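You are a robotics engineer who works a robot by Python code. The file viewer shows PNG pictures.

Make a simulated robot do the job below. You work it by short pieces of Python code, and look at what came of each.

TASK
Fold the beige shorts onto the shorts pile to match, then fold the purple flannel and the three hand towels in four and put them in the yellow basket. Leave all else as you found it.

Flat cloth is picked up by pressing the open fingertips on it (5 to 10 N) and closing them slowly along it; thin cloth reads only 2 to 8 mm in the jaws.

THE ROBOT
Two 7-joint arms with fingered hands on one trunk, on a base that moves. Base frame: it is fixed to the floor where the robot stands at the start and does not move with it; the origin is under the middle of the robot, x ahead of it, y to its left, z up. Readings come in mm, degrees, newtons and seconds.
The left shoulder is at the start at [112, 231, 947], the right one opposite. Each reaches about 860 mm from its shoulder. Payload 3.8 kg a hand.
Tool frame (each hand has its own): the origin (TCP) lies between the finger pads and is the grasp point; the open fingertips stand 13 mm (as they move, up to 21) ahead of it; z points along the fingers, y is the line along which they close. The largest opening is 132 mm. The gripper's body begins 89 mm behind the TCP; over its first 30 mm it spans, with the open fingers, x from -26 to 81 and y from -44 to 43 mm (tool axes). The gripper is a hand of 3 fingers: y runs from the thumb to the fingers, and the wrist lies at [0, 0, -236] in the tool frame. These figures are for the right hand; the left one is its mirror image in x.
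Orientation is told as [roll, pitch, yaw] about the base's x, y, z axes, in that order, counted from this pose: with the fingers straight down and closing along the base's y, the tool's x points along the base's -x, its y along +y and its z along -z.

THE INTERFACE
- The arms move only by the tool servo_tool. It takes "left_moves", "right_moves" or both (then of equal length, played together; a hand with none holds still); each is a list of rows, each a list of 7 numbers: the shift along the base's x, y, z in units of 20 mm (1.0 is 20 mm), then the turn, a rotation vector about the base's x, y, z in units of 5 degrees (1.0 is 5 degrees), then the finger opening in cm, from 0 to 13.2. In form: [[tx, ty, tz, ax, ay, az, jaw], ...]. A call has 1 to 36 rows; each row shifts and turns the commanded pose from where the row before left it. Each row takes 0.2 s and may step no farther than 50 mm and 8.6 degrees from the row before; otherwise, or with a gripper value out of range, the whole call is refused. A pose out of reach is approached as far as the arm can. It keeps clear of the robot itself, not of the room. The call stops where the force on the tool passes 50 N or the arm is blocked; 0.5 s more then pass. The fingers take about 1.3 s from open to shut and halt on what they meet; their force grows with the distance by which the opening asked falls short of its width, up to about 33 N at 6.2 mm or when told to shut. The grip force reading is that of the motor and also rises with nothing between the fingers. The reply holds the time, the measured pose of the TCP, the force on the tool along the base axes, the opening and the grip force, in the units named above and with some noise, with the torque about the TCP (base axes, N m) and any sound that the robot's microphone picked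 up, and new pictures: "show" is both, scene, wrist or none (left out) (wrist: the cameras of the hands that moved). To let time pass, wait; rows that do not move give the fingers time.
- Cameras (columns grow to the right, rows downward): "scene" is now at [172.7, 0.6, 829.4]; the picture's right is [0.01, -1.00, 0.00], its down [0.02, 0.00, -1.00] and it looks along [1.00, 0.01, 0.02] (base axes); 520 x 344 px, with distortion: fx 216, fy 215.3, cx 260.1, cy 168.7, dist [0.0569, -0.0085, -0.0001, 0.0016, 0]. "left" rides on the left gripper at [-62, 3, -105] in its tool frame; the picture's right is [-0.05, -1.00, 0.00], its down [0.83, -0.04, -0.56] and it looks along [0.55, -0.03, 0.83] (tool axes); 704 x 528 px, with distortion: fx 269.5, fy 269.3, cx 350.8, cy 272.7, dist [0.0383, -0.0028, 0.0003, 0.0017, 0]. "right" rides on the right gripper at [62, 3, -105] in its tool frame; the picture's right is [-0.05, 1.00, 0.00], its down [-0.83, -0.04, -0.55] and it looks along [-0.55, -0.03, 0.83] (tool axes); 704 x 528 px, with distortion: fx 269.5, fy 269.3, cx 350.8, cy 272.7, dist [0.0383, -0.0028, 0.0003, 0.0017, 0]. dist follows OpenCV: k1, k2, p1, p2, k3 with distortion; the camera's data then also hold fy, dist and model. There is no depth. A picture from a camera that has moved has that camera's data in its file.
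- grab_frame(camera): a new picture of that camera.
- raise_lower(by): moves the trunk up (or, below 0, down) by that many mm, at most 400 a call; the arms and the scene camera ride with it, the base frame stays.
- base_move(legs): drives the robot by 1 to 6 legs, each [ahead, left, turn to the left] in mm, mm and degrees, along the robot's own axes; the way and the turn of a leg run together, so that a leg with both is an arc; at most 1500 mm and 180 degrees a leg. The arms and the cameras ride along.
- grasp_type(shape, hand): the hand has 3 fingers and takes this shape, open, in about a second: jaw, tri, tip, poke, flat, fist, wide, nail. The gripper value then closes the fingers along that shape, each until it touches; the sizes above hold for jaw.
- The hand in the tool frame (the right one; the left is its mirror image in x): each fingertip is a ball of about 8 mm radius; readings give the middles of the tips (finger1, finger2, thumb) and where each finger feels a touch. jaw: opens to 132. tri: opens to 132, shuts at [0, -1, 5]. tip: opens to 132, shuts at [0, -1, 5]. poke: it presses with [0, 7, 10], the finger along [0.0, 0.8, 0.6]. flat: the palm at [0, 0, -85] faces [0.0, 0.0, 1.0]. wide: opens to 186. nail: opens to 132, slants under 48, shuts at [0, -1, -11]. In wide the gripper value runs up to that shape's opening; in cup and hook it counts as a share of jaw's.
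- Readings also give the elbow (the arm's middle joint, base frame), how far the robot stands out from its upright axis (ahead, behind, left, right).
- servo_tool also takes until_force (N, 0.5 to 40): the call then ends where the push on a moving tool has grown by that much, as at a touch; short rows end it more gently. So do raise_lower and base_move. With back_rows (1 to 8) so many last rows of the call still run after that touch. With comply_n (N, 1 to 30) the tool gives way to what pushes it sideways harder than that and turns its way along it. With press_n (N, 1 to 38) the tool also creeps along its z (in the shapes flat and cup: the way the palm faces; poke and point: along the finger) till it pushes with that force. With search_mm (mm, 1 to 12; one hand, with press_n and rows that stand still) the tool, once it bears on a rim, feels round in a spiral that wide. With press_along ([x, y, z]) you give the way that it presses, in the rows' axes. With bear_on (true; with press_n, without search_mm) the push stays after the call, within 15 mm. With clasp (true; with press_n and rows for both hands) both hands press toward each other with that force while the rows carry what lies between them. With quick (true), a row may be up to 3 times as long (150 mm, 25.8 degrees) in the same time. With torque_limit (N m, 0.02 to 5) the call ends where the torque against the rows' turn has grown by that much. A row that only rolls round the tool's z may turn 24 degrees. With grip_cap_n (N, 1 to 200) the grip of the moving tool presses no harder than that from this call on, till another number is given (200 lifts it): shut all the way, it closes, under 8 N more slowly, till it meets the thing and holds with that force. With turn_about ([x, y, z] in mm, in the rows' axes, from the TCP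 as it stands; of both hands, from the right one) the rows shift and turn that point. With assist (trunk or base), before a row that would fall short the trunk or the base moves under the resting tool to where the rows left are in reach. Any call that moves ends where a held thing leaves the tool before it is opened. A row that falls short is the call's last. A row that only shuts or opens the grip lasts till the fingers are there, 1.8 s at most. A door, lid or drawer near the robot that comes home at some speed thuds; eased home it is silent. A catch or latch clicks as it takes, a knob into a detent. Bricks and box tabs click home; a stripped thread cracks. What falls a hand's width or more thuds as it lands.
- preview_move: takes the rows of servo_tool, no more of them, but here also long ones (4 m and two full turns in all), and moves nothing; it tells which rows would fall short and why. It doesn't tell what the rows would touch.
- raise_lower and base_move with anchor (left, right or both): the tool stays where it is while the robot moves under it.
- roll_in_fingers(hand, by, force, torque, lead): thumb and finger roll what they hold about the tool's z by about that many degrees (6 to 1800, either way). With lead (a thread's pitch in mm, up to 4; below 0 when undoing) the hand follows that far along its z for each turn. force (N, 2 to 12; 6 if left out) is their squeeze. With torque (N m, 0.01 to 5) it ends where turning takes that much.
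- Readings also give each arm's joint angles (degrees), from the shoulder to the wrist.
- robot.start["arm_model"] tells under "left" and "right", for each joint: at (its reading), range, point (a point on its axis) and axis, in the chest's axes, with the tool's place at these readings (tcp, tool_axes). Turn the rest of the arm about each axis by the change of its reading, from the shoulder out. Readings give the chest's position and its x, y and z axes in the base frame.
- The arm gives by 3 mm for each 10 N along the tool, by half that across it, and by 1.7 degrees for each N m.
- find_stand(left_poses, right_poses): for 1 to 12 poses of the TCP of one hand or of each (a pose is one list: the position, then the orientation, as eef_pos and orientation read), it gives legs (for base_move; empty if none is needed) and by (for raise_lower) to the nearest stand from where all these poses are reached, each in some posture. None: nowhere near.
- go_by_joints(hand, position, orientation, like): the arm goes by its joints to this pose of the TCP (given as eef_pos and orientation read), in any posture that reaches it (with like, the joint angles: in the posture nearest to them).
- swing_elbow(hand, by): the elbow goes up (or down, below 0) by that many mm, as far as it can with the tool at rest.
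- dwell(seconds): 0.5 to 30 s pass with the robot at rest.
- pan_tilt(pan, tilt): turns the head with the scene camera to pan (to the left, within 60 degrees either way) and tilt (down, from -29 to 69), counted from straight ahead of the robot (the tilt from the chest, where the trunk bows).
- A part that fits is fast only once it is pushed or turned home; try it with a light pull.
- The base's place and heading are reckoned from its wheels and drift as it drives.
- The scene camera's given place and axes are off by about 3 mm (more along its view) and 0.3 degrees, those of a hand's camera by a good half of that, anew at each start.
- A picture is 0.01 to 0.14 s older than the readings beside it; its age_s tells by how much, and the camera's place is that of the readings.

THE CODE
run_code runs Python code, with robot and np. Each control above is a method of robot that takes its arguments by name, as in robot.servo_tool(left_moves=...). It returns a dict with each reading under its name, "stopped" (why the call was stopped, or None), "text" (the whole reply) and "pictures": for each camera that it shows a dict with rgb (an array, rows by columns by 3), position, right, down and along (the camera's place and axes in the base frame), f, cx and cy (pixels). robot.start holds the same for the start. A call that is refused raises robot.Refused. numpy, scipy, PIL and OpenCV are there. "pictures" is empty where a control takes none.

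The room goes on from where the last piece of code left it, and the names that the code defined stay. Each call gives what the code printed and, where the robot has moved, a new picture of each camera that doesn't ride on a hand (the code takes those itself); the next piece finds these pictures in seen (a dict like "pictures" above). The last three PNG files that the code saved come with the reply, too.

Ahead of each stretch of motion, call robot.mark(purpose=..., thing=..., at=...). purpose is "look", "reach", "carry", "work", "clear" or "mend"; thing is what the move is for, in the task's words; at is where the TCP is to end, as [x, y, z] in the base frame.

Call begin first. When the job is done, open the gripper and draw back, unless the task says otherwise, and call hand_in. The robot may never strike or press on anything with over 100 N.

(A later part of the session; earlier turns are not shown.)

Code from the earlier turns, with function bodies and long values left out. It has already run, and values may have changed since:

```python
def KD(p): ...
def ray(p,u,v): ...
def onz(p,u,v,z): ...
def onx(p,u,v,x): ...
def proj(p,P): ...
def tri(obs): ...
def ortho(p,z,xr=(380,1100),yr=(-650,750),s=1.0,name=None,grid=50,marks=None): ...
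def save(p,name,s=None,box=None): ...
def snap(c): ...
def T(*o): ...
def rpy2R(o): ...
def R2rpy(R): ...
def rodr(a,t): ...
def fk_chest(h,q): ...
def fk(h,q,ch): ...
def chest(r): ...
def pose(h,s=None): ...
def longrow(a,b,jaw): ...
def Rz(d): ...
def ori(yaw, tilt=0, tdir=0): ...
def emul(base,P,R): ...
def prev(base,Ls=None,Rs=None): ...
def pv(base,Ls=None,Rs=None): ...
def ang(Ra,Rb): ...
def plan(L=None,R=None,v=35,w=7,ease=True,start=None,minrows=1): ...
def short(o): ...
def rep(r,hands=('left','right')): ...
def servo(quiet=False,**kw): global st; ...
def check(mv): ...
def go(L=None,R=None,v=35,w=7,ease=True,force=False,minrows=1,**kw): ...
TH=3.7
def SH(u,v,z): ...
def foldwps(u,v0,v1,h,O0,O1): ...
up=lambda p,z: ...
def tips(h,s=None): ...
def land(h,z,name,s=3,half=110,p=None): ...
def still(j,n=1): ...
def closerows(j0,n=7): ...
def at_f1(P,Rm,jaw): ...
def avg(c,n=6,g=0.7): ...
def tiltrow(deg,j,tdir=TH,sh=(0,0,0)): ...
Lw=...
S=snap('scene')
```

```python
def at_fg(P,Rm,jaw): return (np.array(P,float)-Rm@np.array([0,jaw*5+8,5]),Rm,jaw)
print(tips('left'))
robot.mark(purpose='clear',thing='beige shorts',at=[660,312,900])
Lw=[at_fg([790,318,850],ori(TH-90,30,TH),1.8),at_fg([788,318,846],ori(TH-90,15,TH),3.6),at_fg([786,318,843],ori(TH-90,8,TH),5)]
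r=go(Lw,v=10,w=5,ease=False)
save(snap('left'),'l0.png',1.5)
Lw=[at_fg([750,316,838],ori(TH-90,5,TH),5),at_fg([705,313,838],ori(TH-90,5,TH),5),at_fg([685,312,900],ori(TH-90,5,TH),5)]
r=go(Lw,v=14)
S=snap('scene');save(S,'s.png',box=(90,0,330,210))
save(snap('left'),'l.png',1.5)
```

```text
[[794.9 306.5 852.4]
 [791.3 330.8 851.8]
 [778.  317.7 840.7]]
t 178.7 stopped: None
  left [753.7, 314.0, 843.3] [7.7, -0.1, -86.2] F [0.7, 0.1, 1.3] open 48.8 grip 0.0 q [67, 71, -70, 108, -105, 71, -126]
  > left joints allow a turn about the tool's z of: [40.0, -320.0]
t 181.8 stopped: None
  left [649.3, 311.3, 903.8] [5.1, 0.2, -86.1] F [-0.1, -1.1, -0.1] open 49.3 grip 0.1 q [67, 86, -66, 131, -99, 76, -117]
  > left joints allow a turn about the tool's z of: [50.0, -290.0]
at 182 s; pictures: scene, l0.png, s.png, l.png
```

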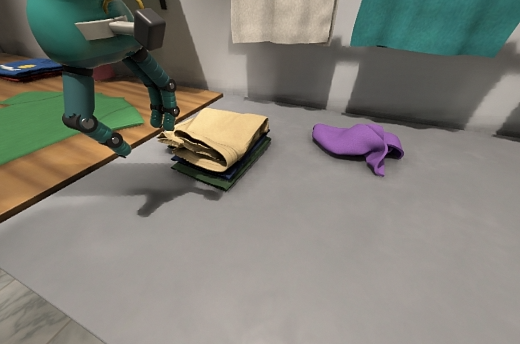

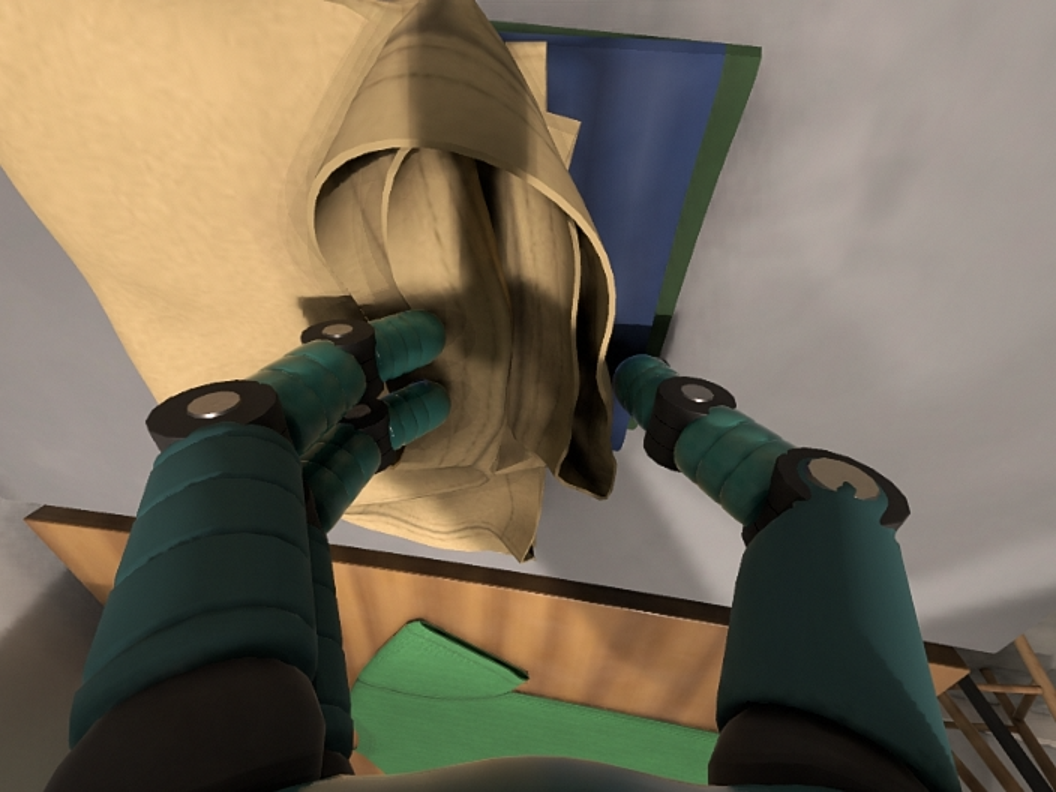

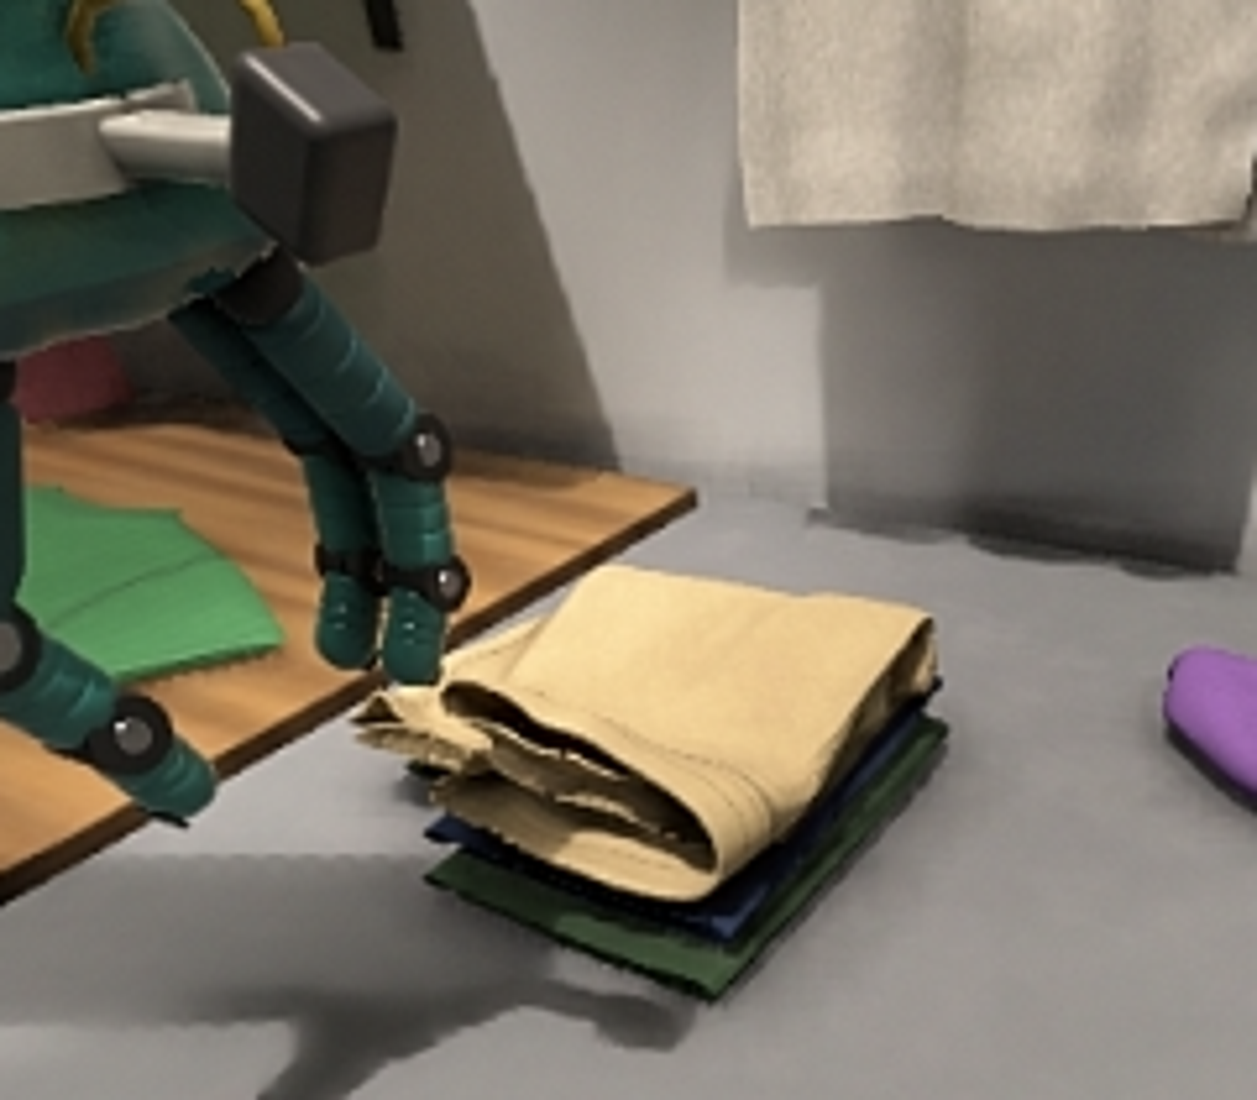

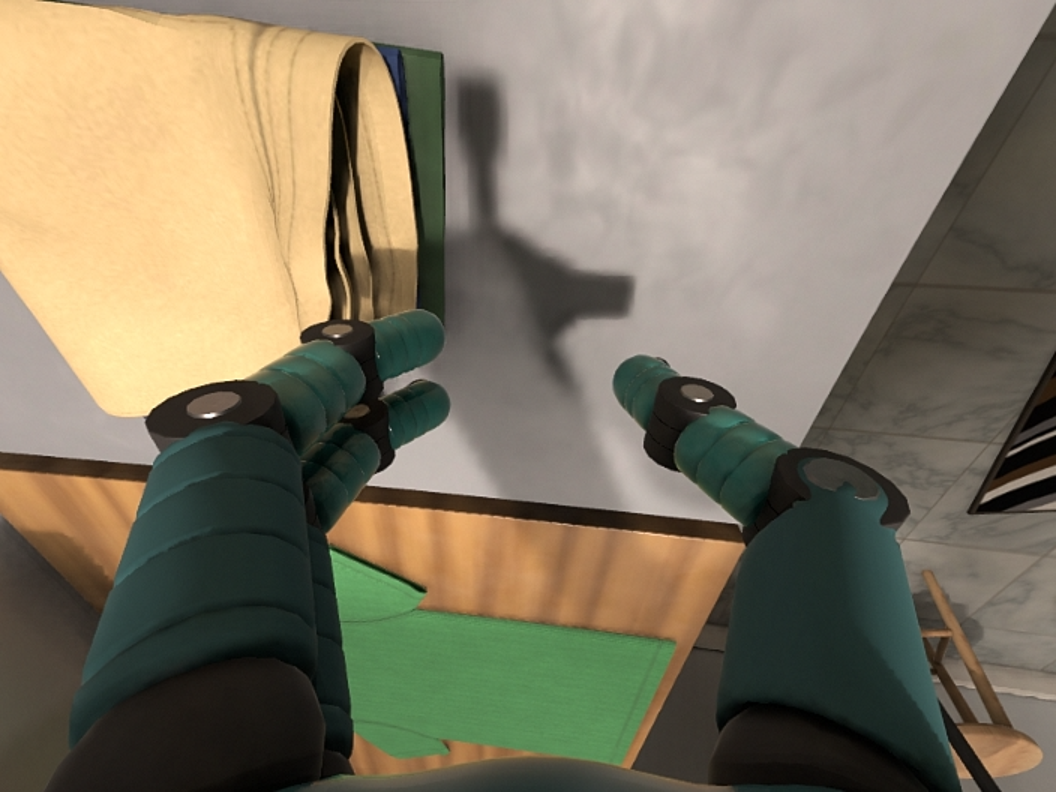

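```python
robot.mark(purpose='reach',thing='purple flannel',at=[900,-20,950])
Lw=[([700,280,980],ori(-70,5,TH),4.5),([800,235,1010],ori(-55,10,TH),4.5)]
Rw=[([810,-130,965],ori(15,10,15),4),([900,-20,950],ori(25,20,25),4)]
r=go(Lw,Rw,v=35)
st=robot.pan_tilt(pan=5,tilt=38)
Pl=avg('left',4,0.9);Pr=avg('right',4,0.9);Ps=avg('scene',6,0.9)
ortho(Pl,825,xr=(660,1060),yr=(-60,500),s=2.6,name='o1.png',grid=20)
save(Pr,'r.png',2)
u,v=proj(Ps,[960,70,800])[0].astype(int);save(Ps,'s.png',box=(u-65,v-45,u+65,v+45))
```

```text
t 184.3 stopped: None
  left [800.0, 234.1, 1009.7] [8.8, -5.4, -55.6] F [-1.0, 0.1, -0.4] open 44.9 grip 0.1 q [86, 63, -63, 103, -94, 90, -90]
  right [899.6, -20.7, 951.0] [-0.1, -20.2, 25.0] F [-0.7, 0.4, -0.5] open 37.8 grip 0.0 q [94, 42, -79, 85, 79, -69, -46]
  > left joints allow a turn about the tool's z of: [80.0, -260.0]
  > right joints allow a turn about the tool's z of: [220.0, -120.0]
at 185 s; pictures: scene, o1.png, r.png, s.png
```

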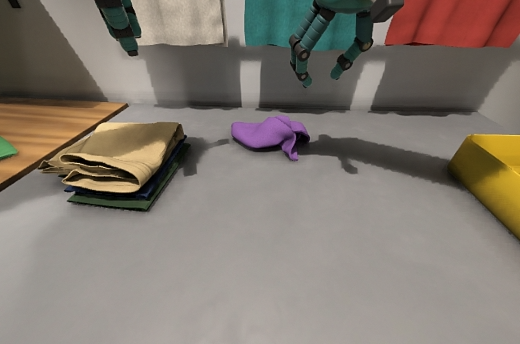

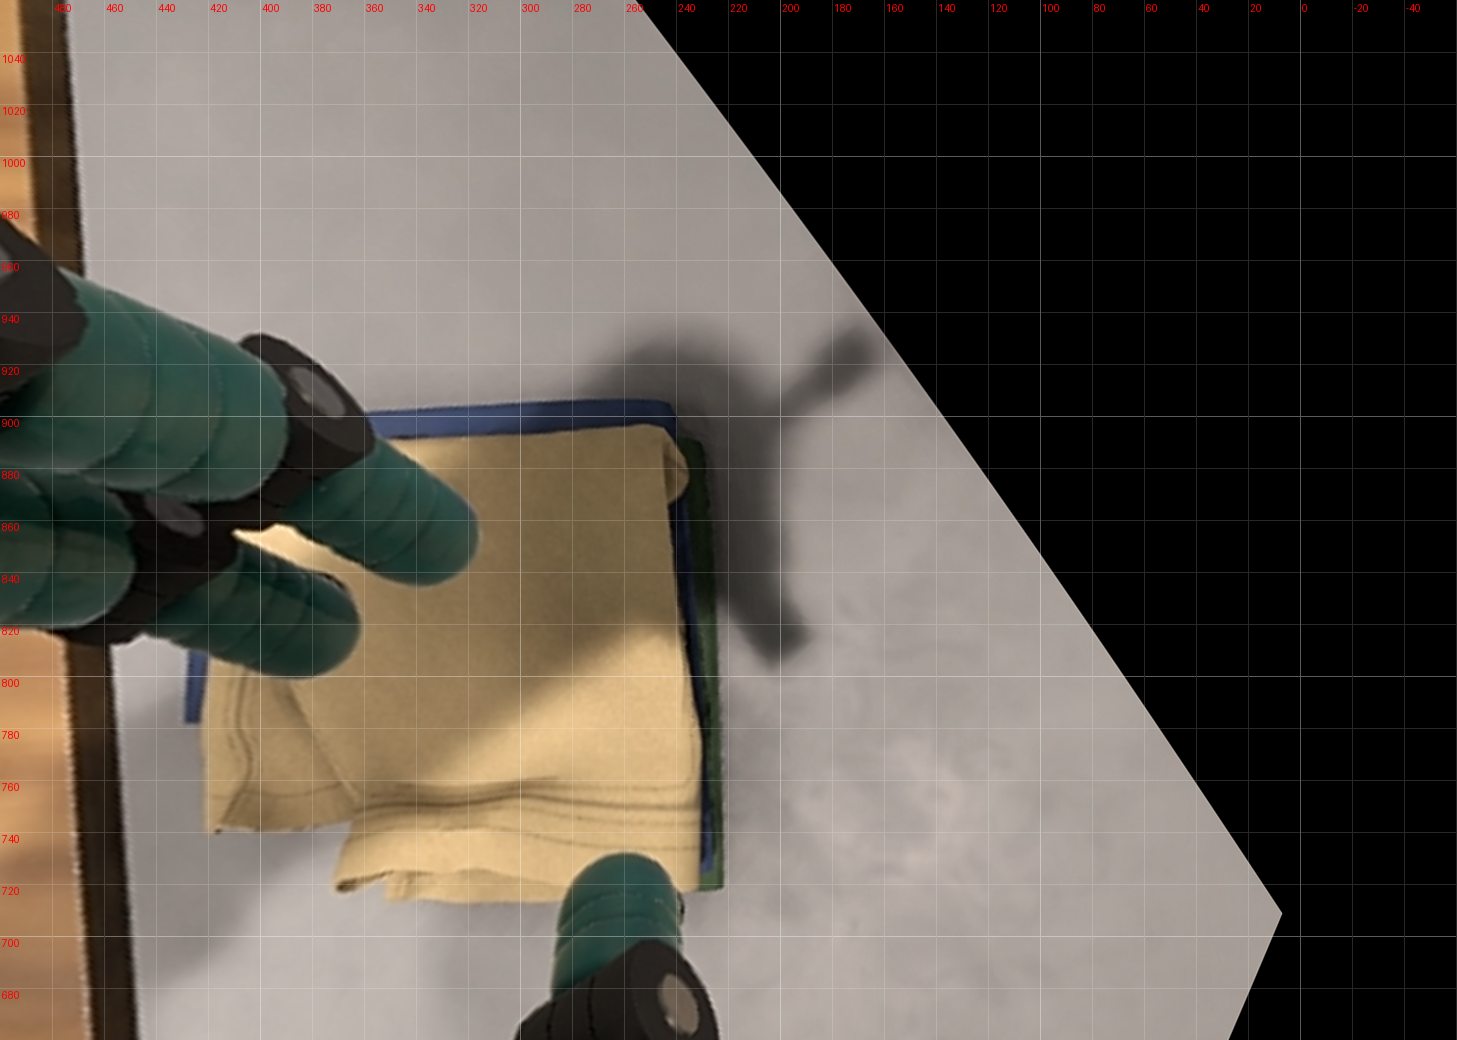

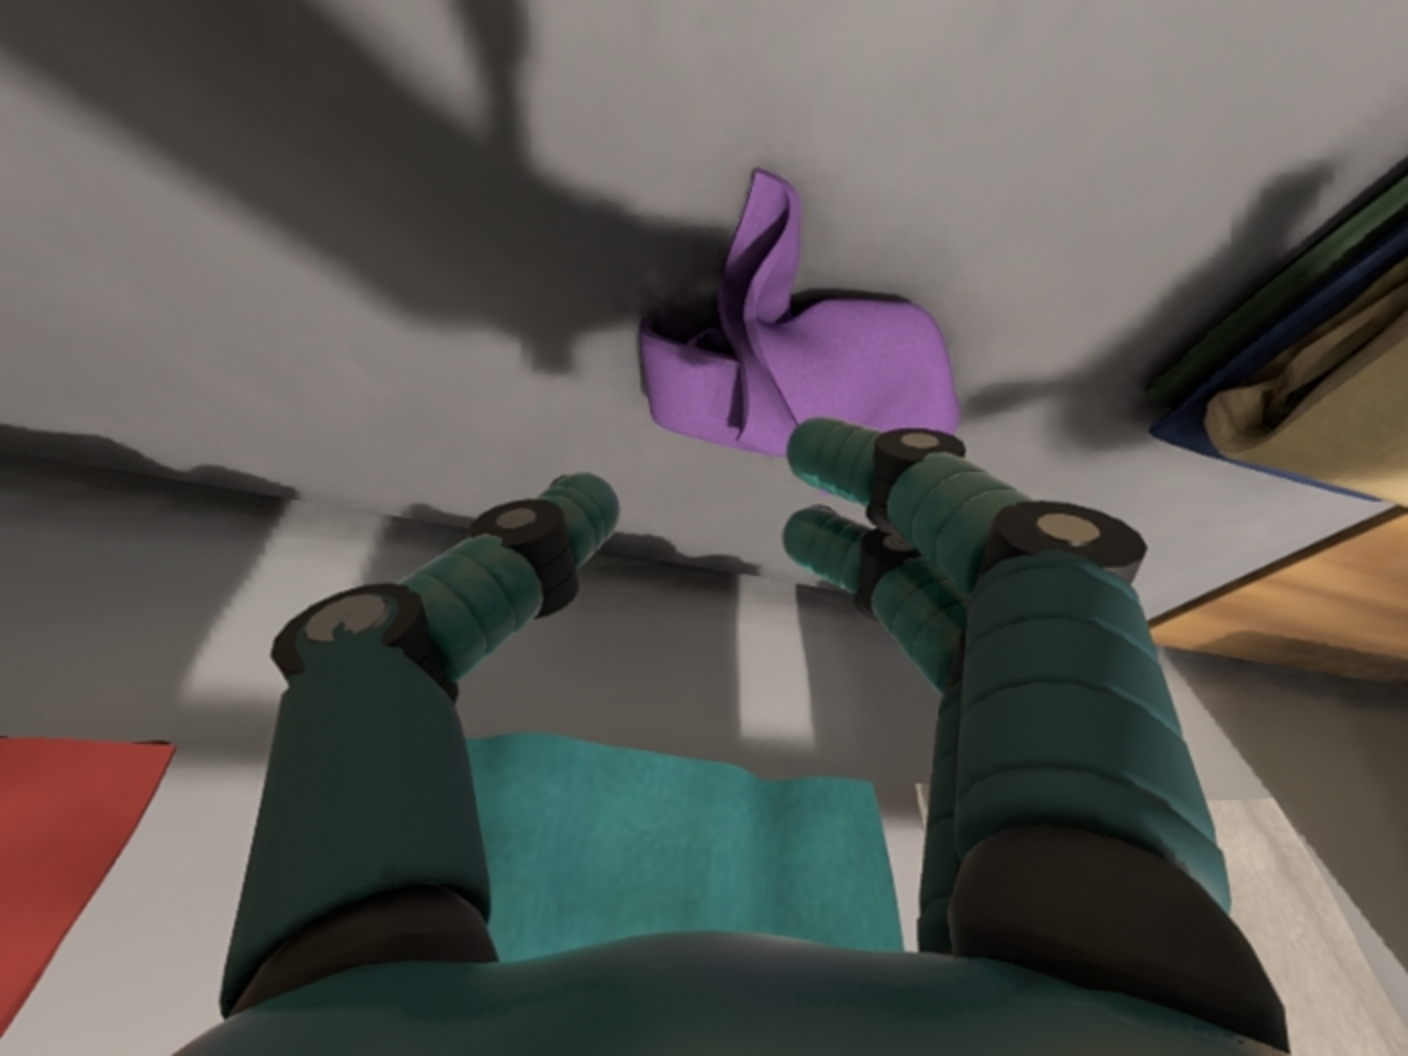

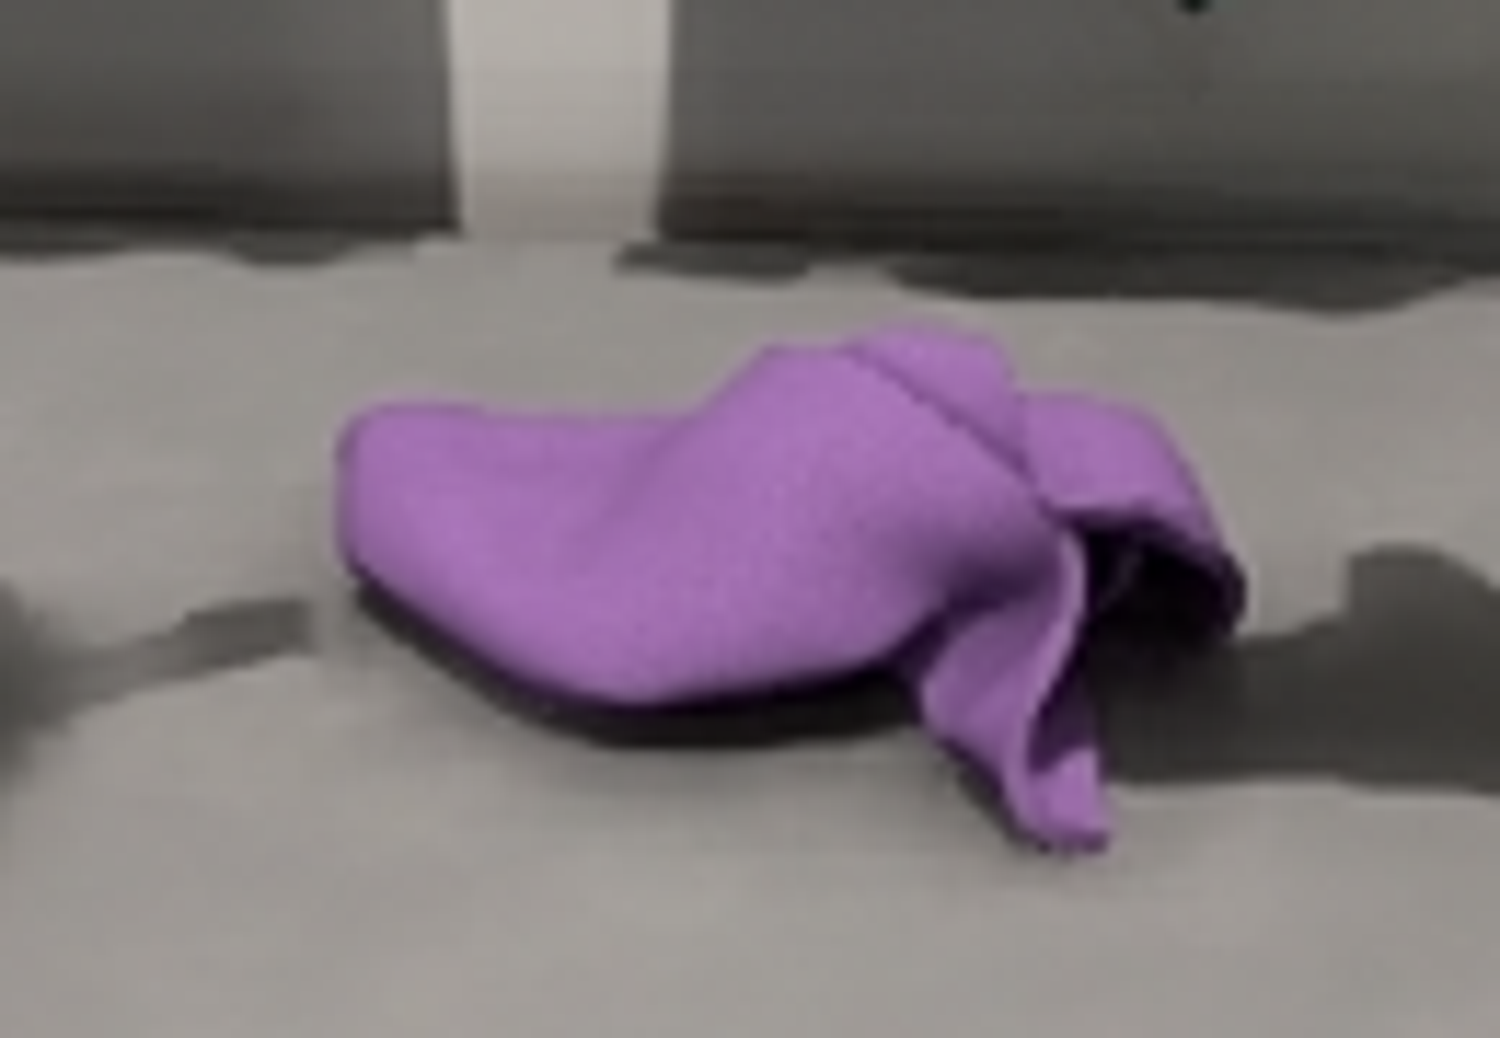

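```python
Pr=avg('right',8,0.8)
save(Pr,'r.png',box=(300,70,500,250))
print('corner',T((Pr,756,169,2),(Ps,u-65+1105/11.54,v-45+845/11.54,1)))
print('corner b',T((Pr,797,195,2),(Ps,u-65+1020/11.54,v-45+800/11.54,1)))
print('top of wall',T((Pr,750,320,2),(Ps,u-65+1065/11.54,v-45+530/11.54,1)))
print('tip2',T((Pr,738,440,2),(Ps,u-65+1000/11.54,v-45+345/11.54,1)))
ortho(Pr,800,xr=(860,1060),yr=(-60,200),s=5,name='o1.png',grid=20)
```

```text
[882.7  -2.1 783.5] [1.6 0.6]
corner [882.7  -2.1 783.5]
[881.8  14.2 792.7] [2.1 0.8]
corner b [881.8  14.2 792.7]
[916.9   9.8 827.9] [0.5 0.2]
top of wall [916.9   9.8 827.9]
[964.4  25.6 841.8] [1.3 0.5]
tip2 [964.4  25.6 841.8]
at 185 s; pictures: r.png, o1.png
```

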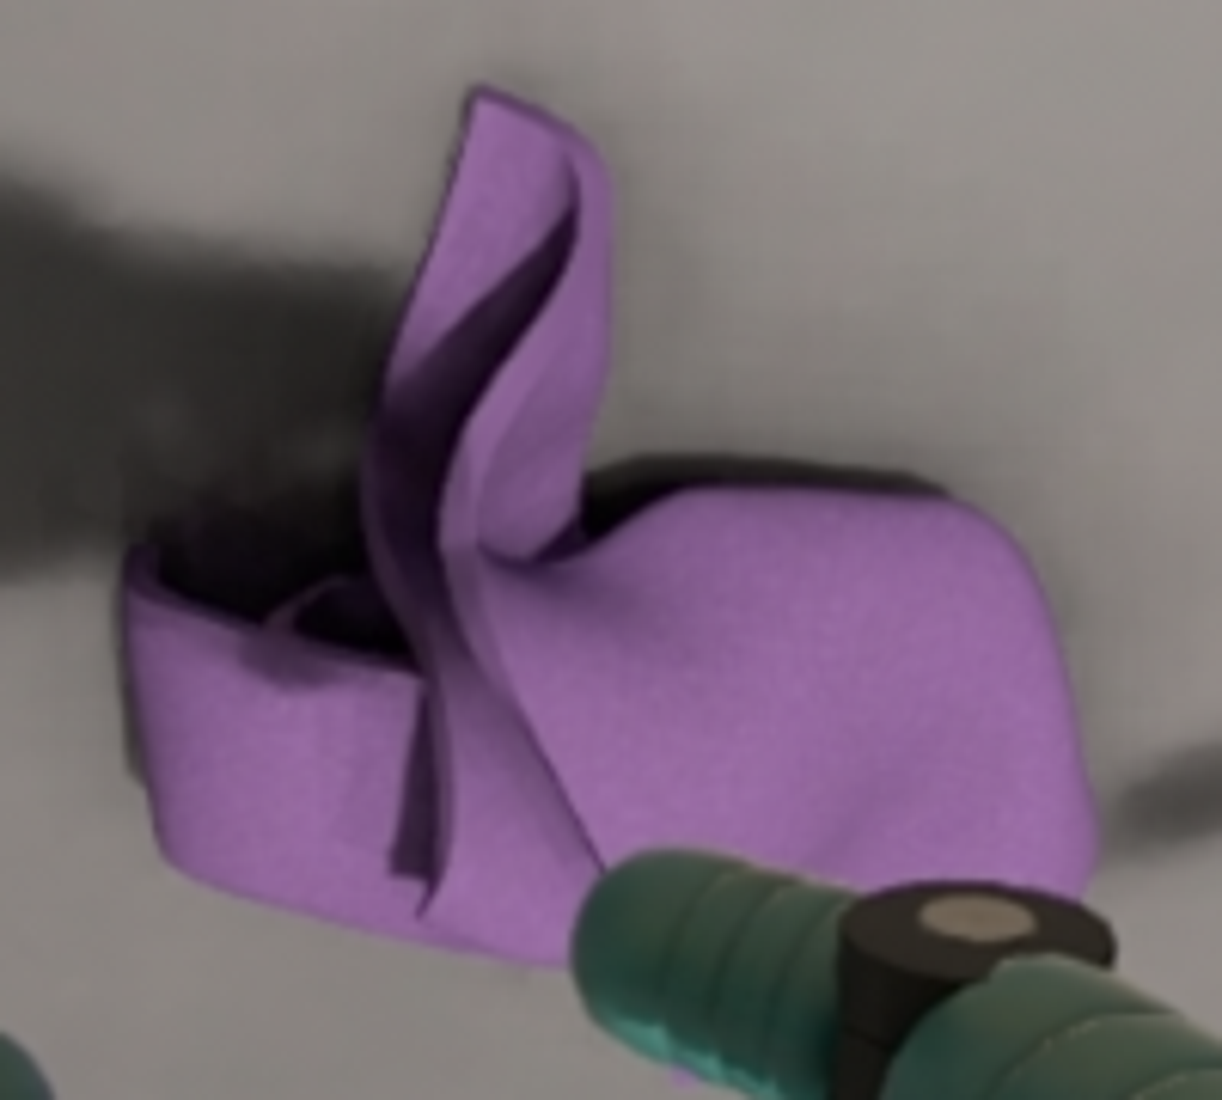

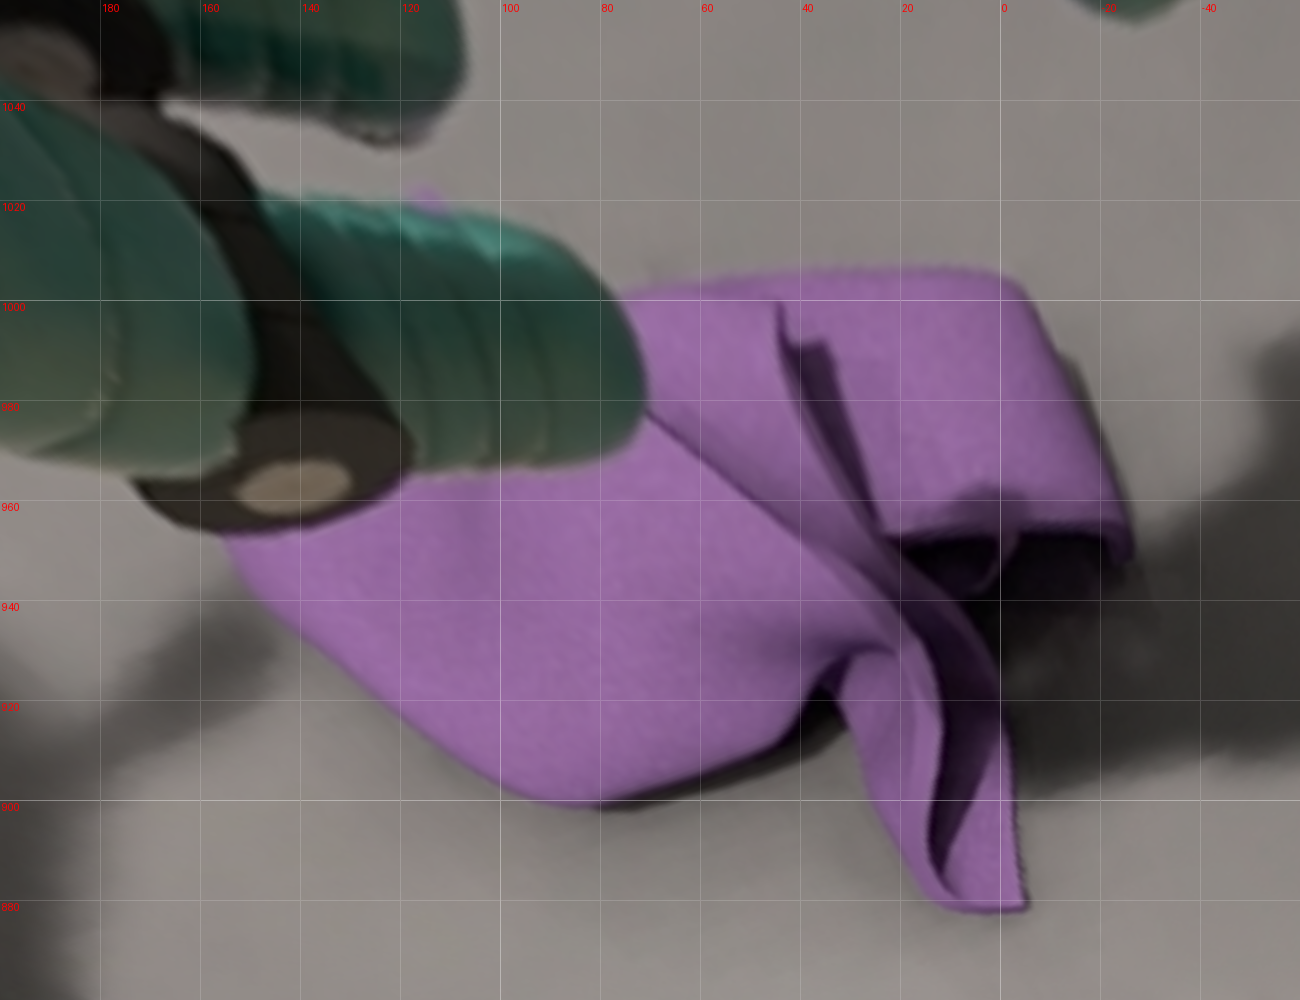

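```python
robot.mark(purpose='reach',thing='purple flannel',at=[894,9,797])
OF=ori(8,8,8)
r=go(R=[([888,5,860],ori(12,10,10),4.2),([893,9,799],OF,4.2)],v=24)
land('right',790,'r0.png',s=5,half=70)
r=servo(right_moves=closerows(4.2,6),grip_cap_n=10)
print(st['right_fingertips'])
save(avg('right',3),'r.png',box=(200,130,500,355))
```

```text
t 187.7 stopped: None
  right [892.8, 8.3, 797.7] [0.3, -7.9, 7.7] F [-0.6, 0.7, -0.5] open 40.6 grip 0.0 q [86, 21, -83, 56, 80, -68, -40]
  > right joints allow a turn about the tool's z of: [210.0, -130.0]
t 191.0 stopped: None
  right [892.6, 9.4, 797.6] [0.4, -8.0, 7.8] F [-1.1, 0.0, -0.1] open 8.2 grip 9.6 q [86, 21, -83, 56, 80, -68, -40]
  > right joints allow a turn about the tool's z of: [210.0, -130.0]
[[11.8, 10.1, 3.8], [-12.5, 10.7, 4.7], [0.0, -7.5, 2.2]]
at 191 s; pictures: scene, r0.png, r.png
```

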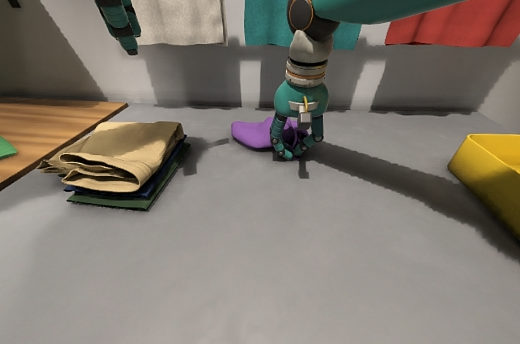

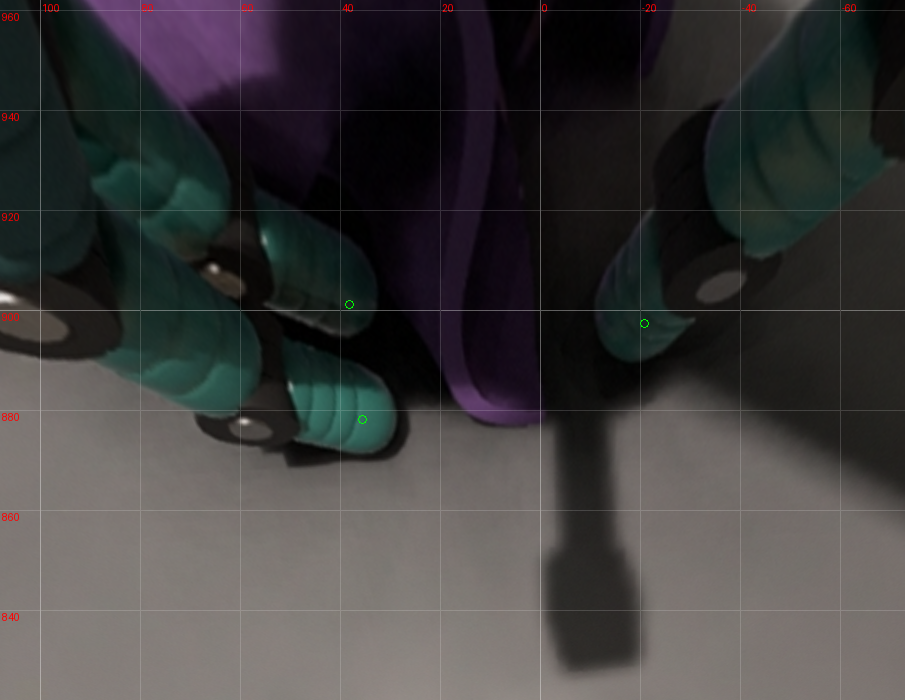

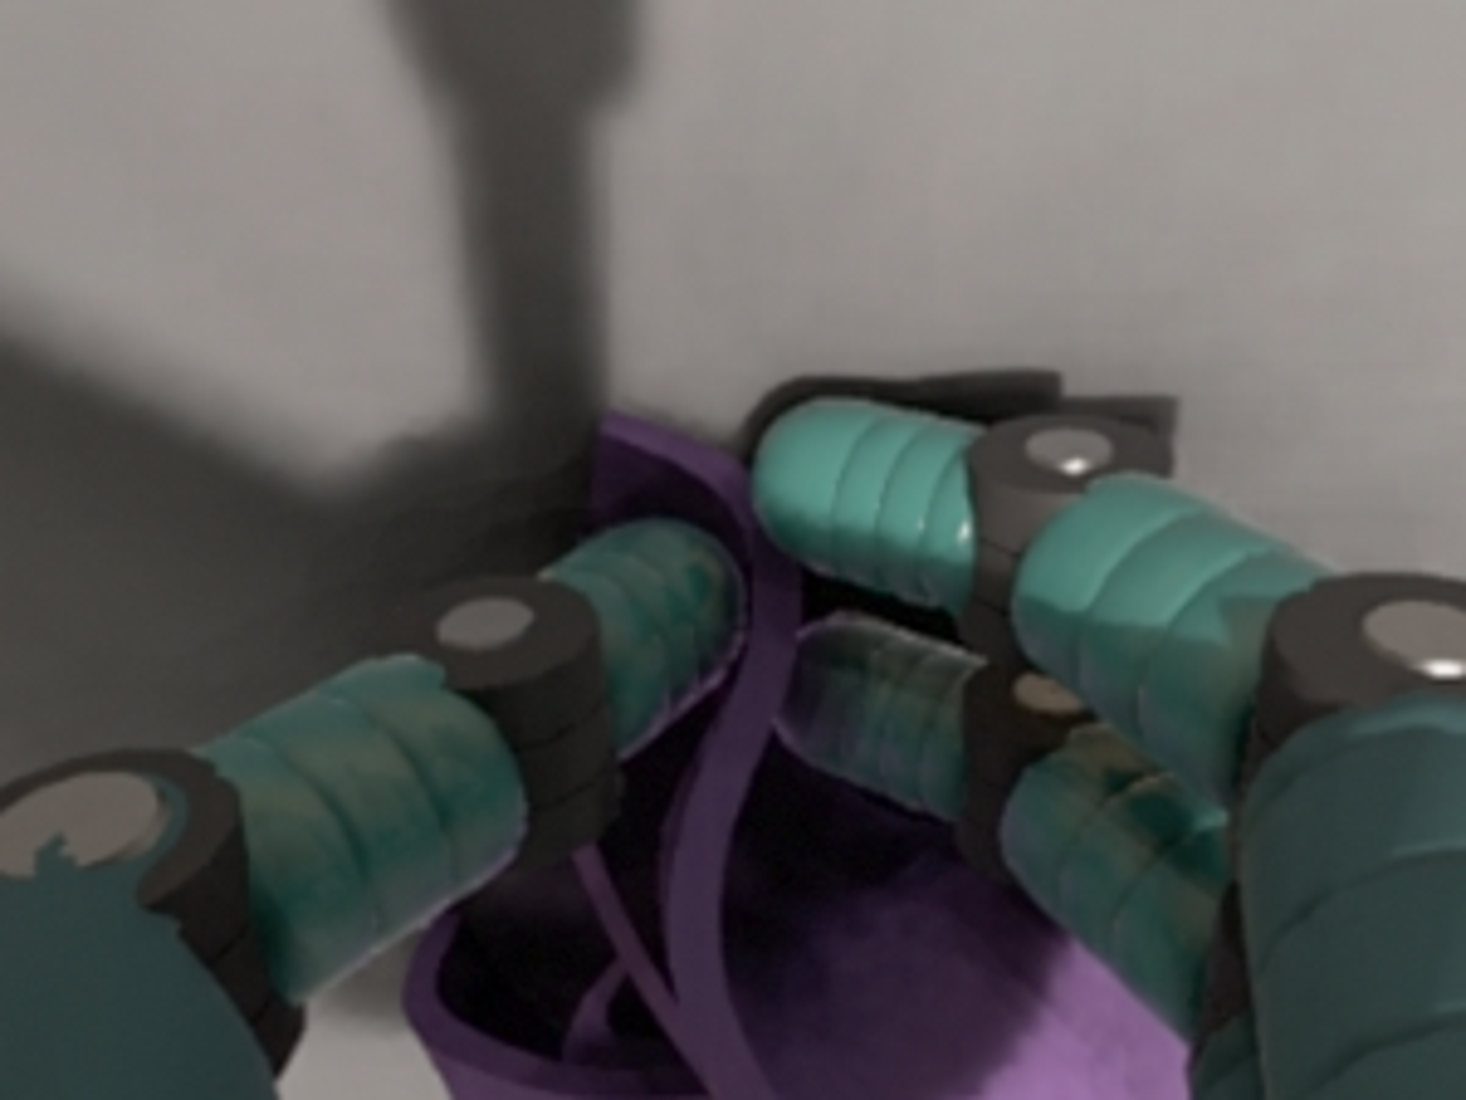

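```python
robot.mark(purpose='work',thing='purple flannel',at=[810,-30,1160])
r=go(R=[([890,8,900],ori(8,12,8),0),([850,-10,1050],ori(8,22,8),0),([810,-30,1160],ori(8,35,8),0)],v=32)
print(st['right_fingertips'])
st=robot.pan_tilt(pan=-3,tilt=15)
Ps=snap('scene');save(Ps,'s.png',3);Pl=snap('left');save(Pl,'l.png',1.5);Pr=snap('right');save(Pr,'r.png',1.5)
```

```text
t 194.4 stopped: None
  right [811.2, -30.4, 1160.8] [0.1, -34.9, 7.9] F [-1.0, 0.7, -0.4] open 7.2 grip 9.9 q [113, 54, -71, 112, 80, -87, -10]
  > right joints allow a turn about the tool's z of: [190.0, -160.0]
[[13.0, 8.2, 4.3], [-12.5, 10.7, 4.7], [0.0, -7.5, 2.2]]
at 199 s; pictures: scene, s.png, l.png, r.png
```

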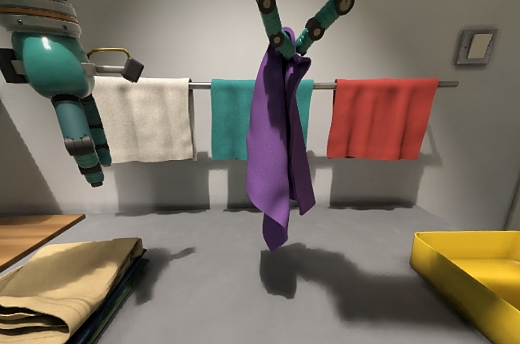

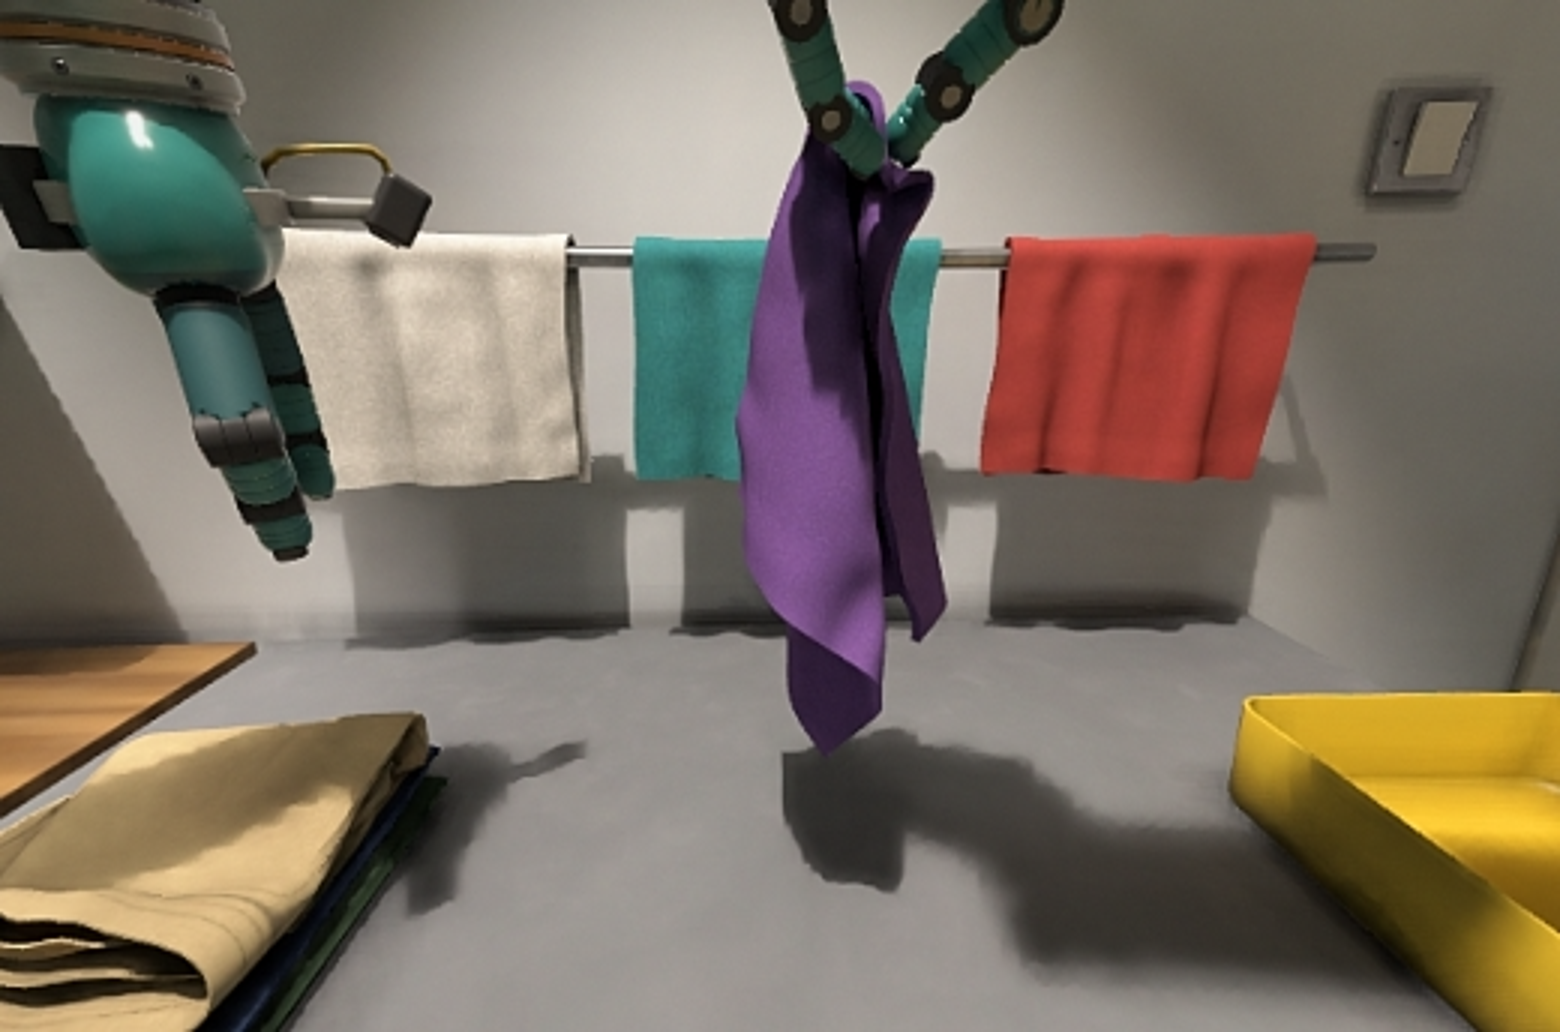

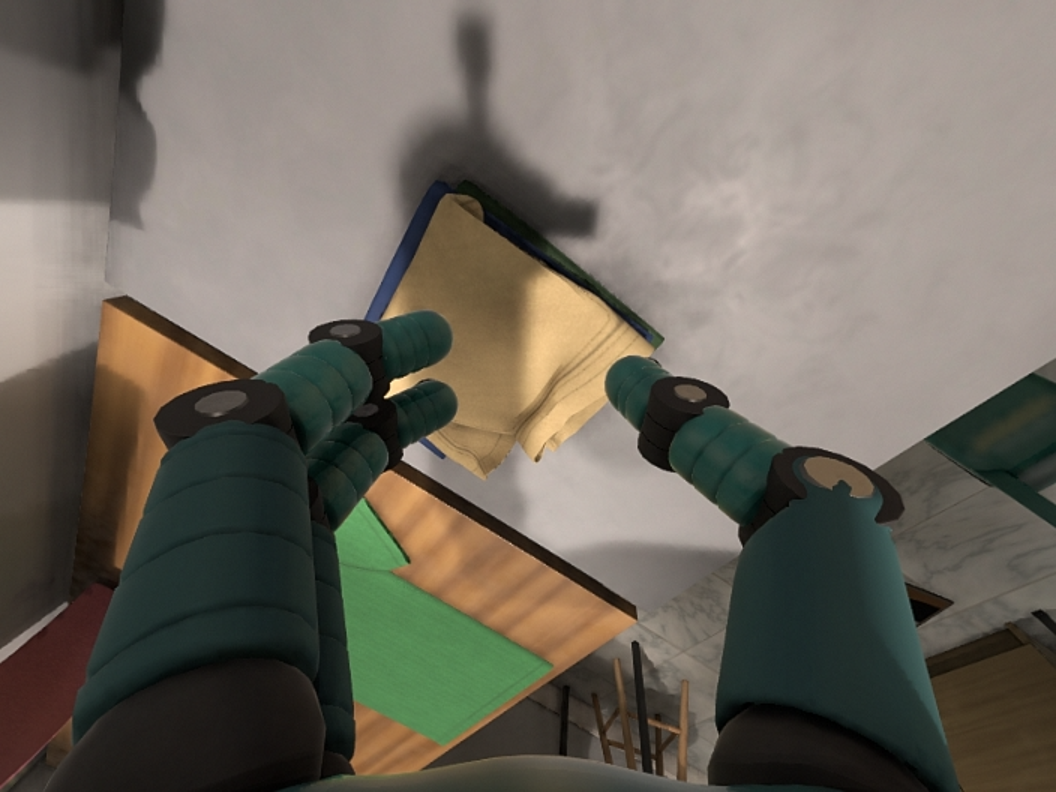

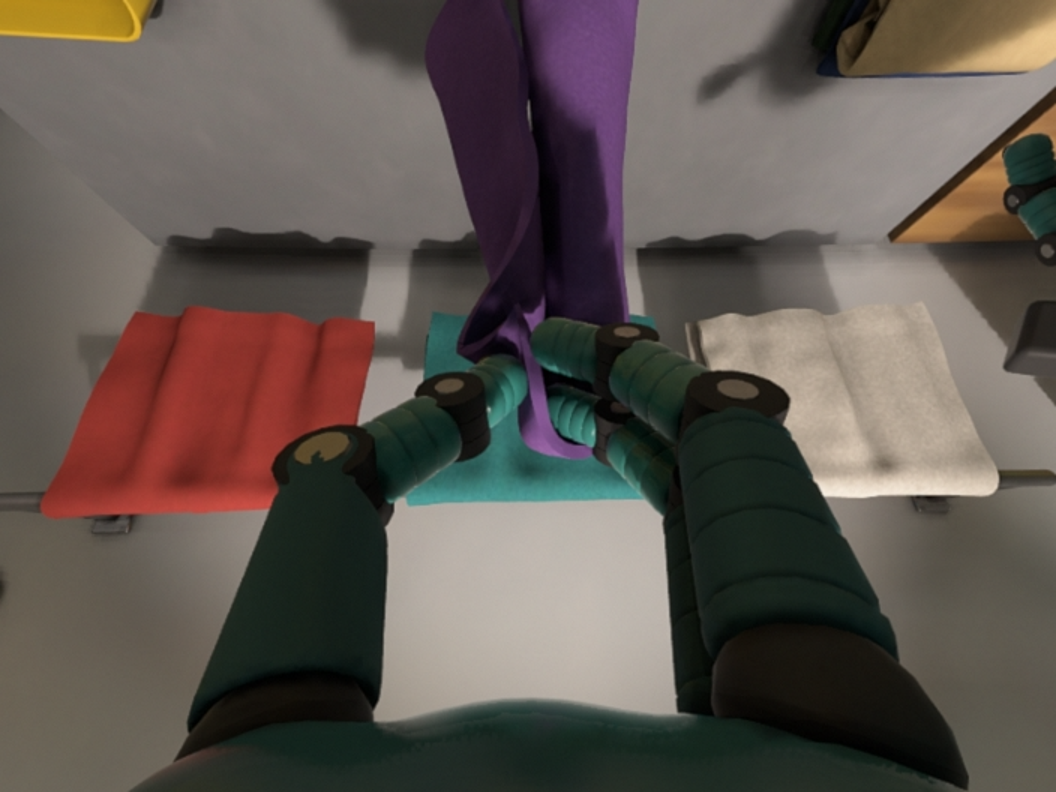

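```python
Ps=avg('scene',4); Pl=avg('left',3); Pr=avg('right',3)
save(Ps,'s.png',3); save(Pl,'l.png',2); save(Pr,'r.png',2)
print(pose('left'),pose('right'))
```

```text
(array([ 801.3,  234.8, 1008.5]), array([[-0.6,  0.8,  0.2],
       [ 0.8,  0.6,  0. ],
       [-0.1,  0.2, -1. ]])) (array([ 811.2,  -28.6, 1158.7]), array([[-0.8, -0.1,  0.6],
       [-0.1,  1. ,  0.1],
       [-0.6,  0. , -0.8]]))
at 202 s; pictures: s.png, l.png, r.png
```

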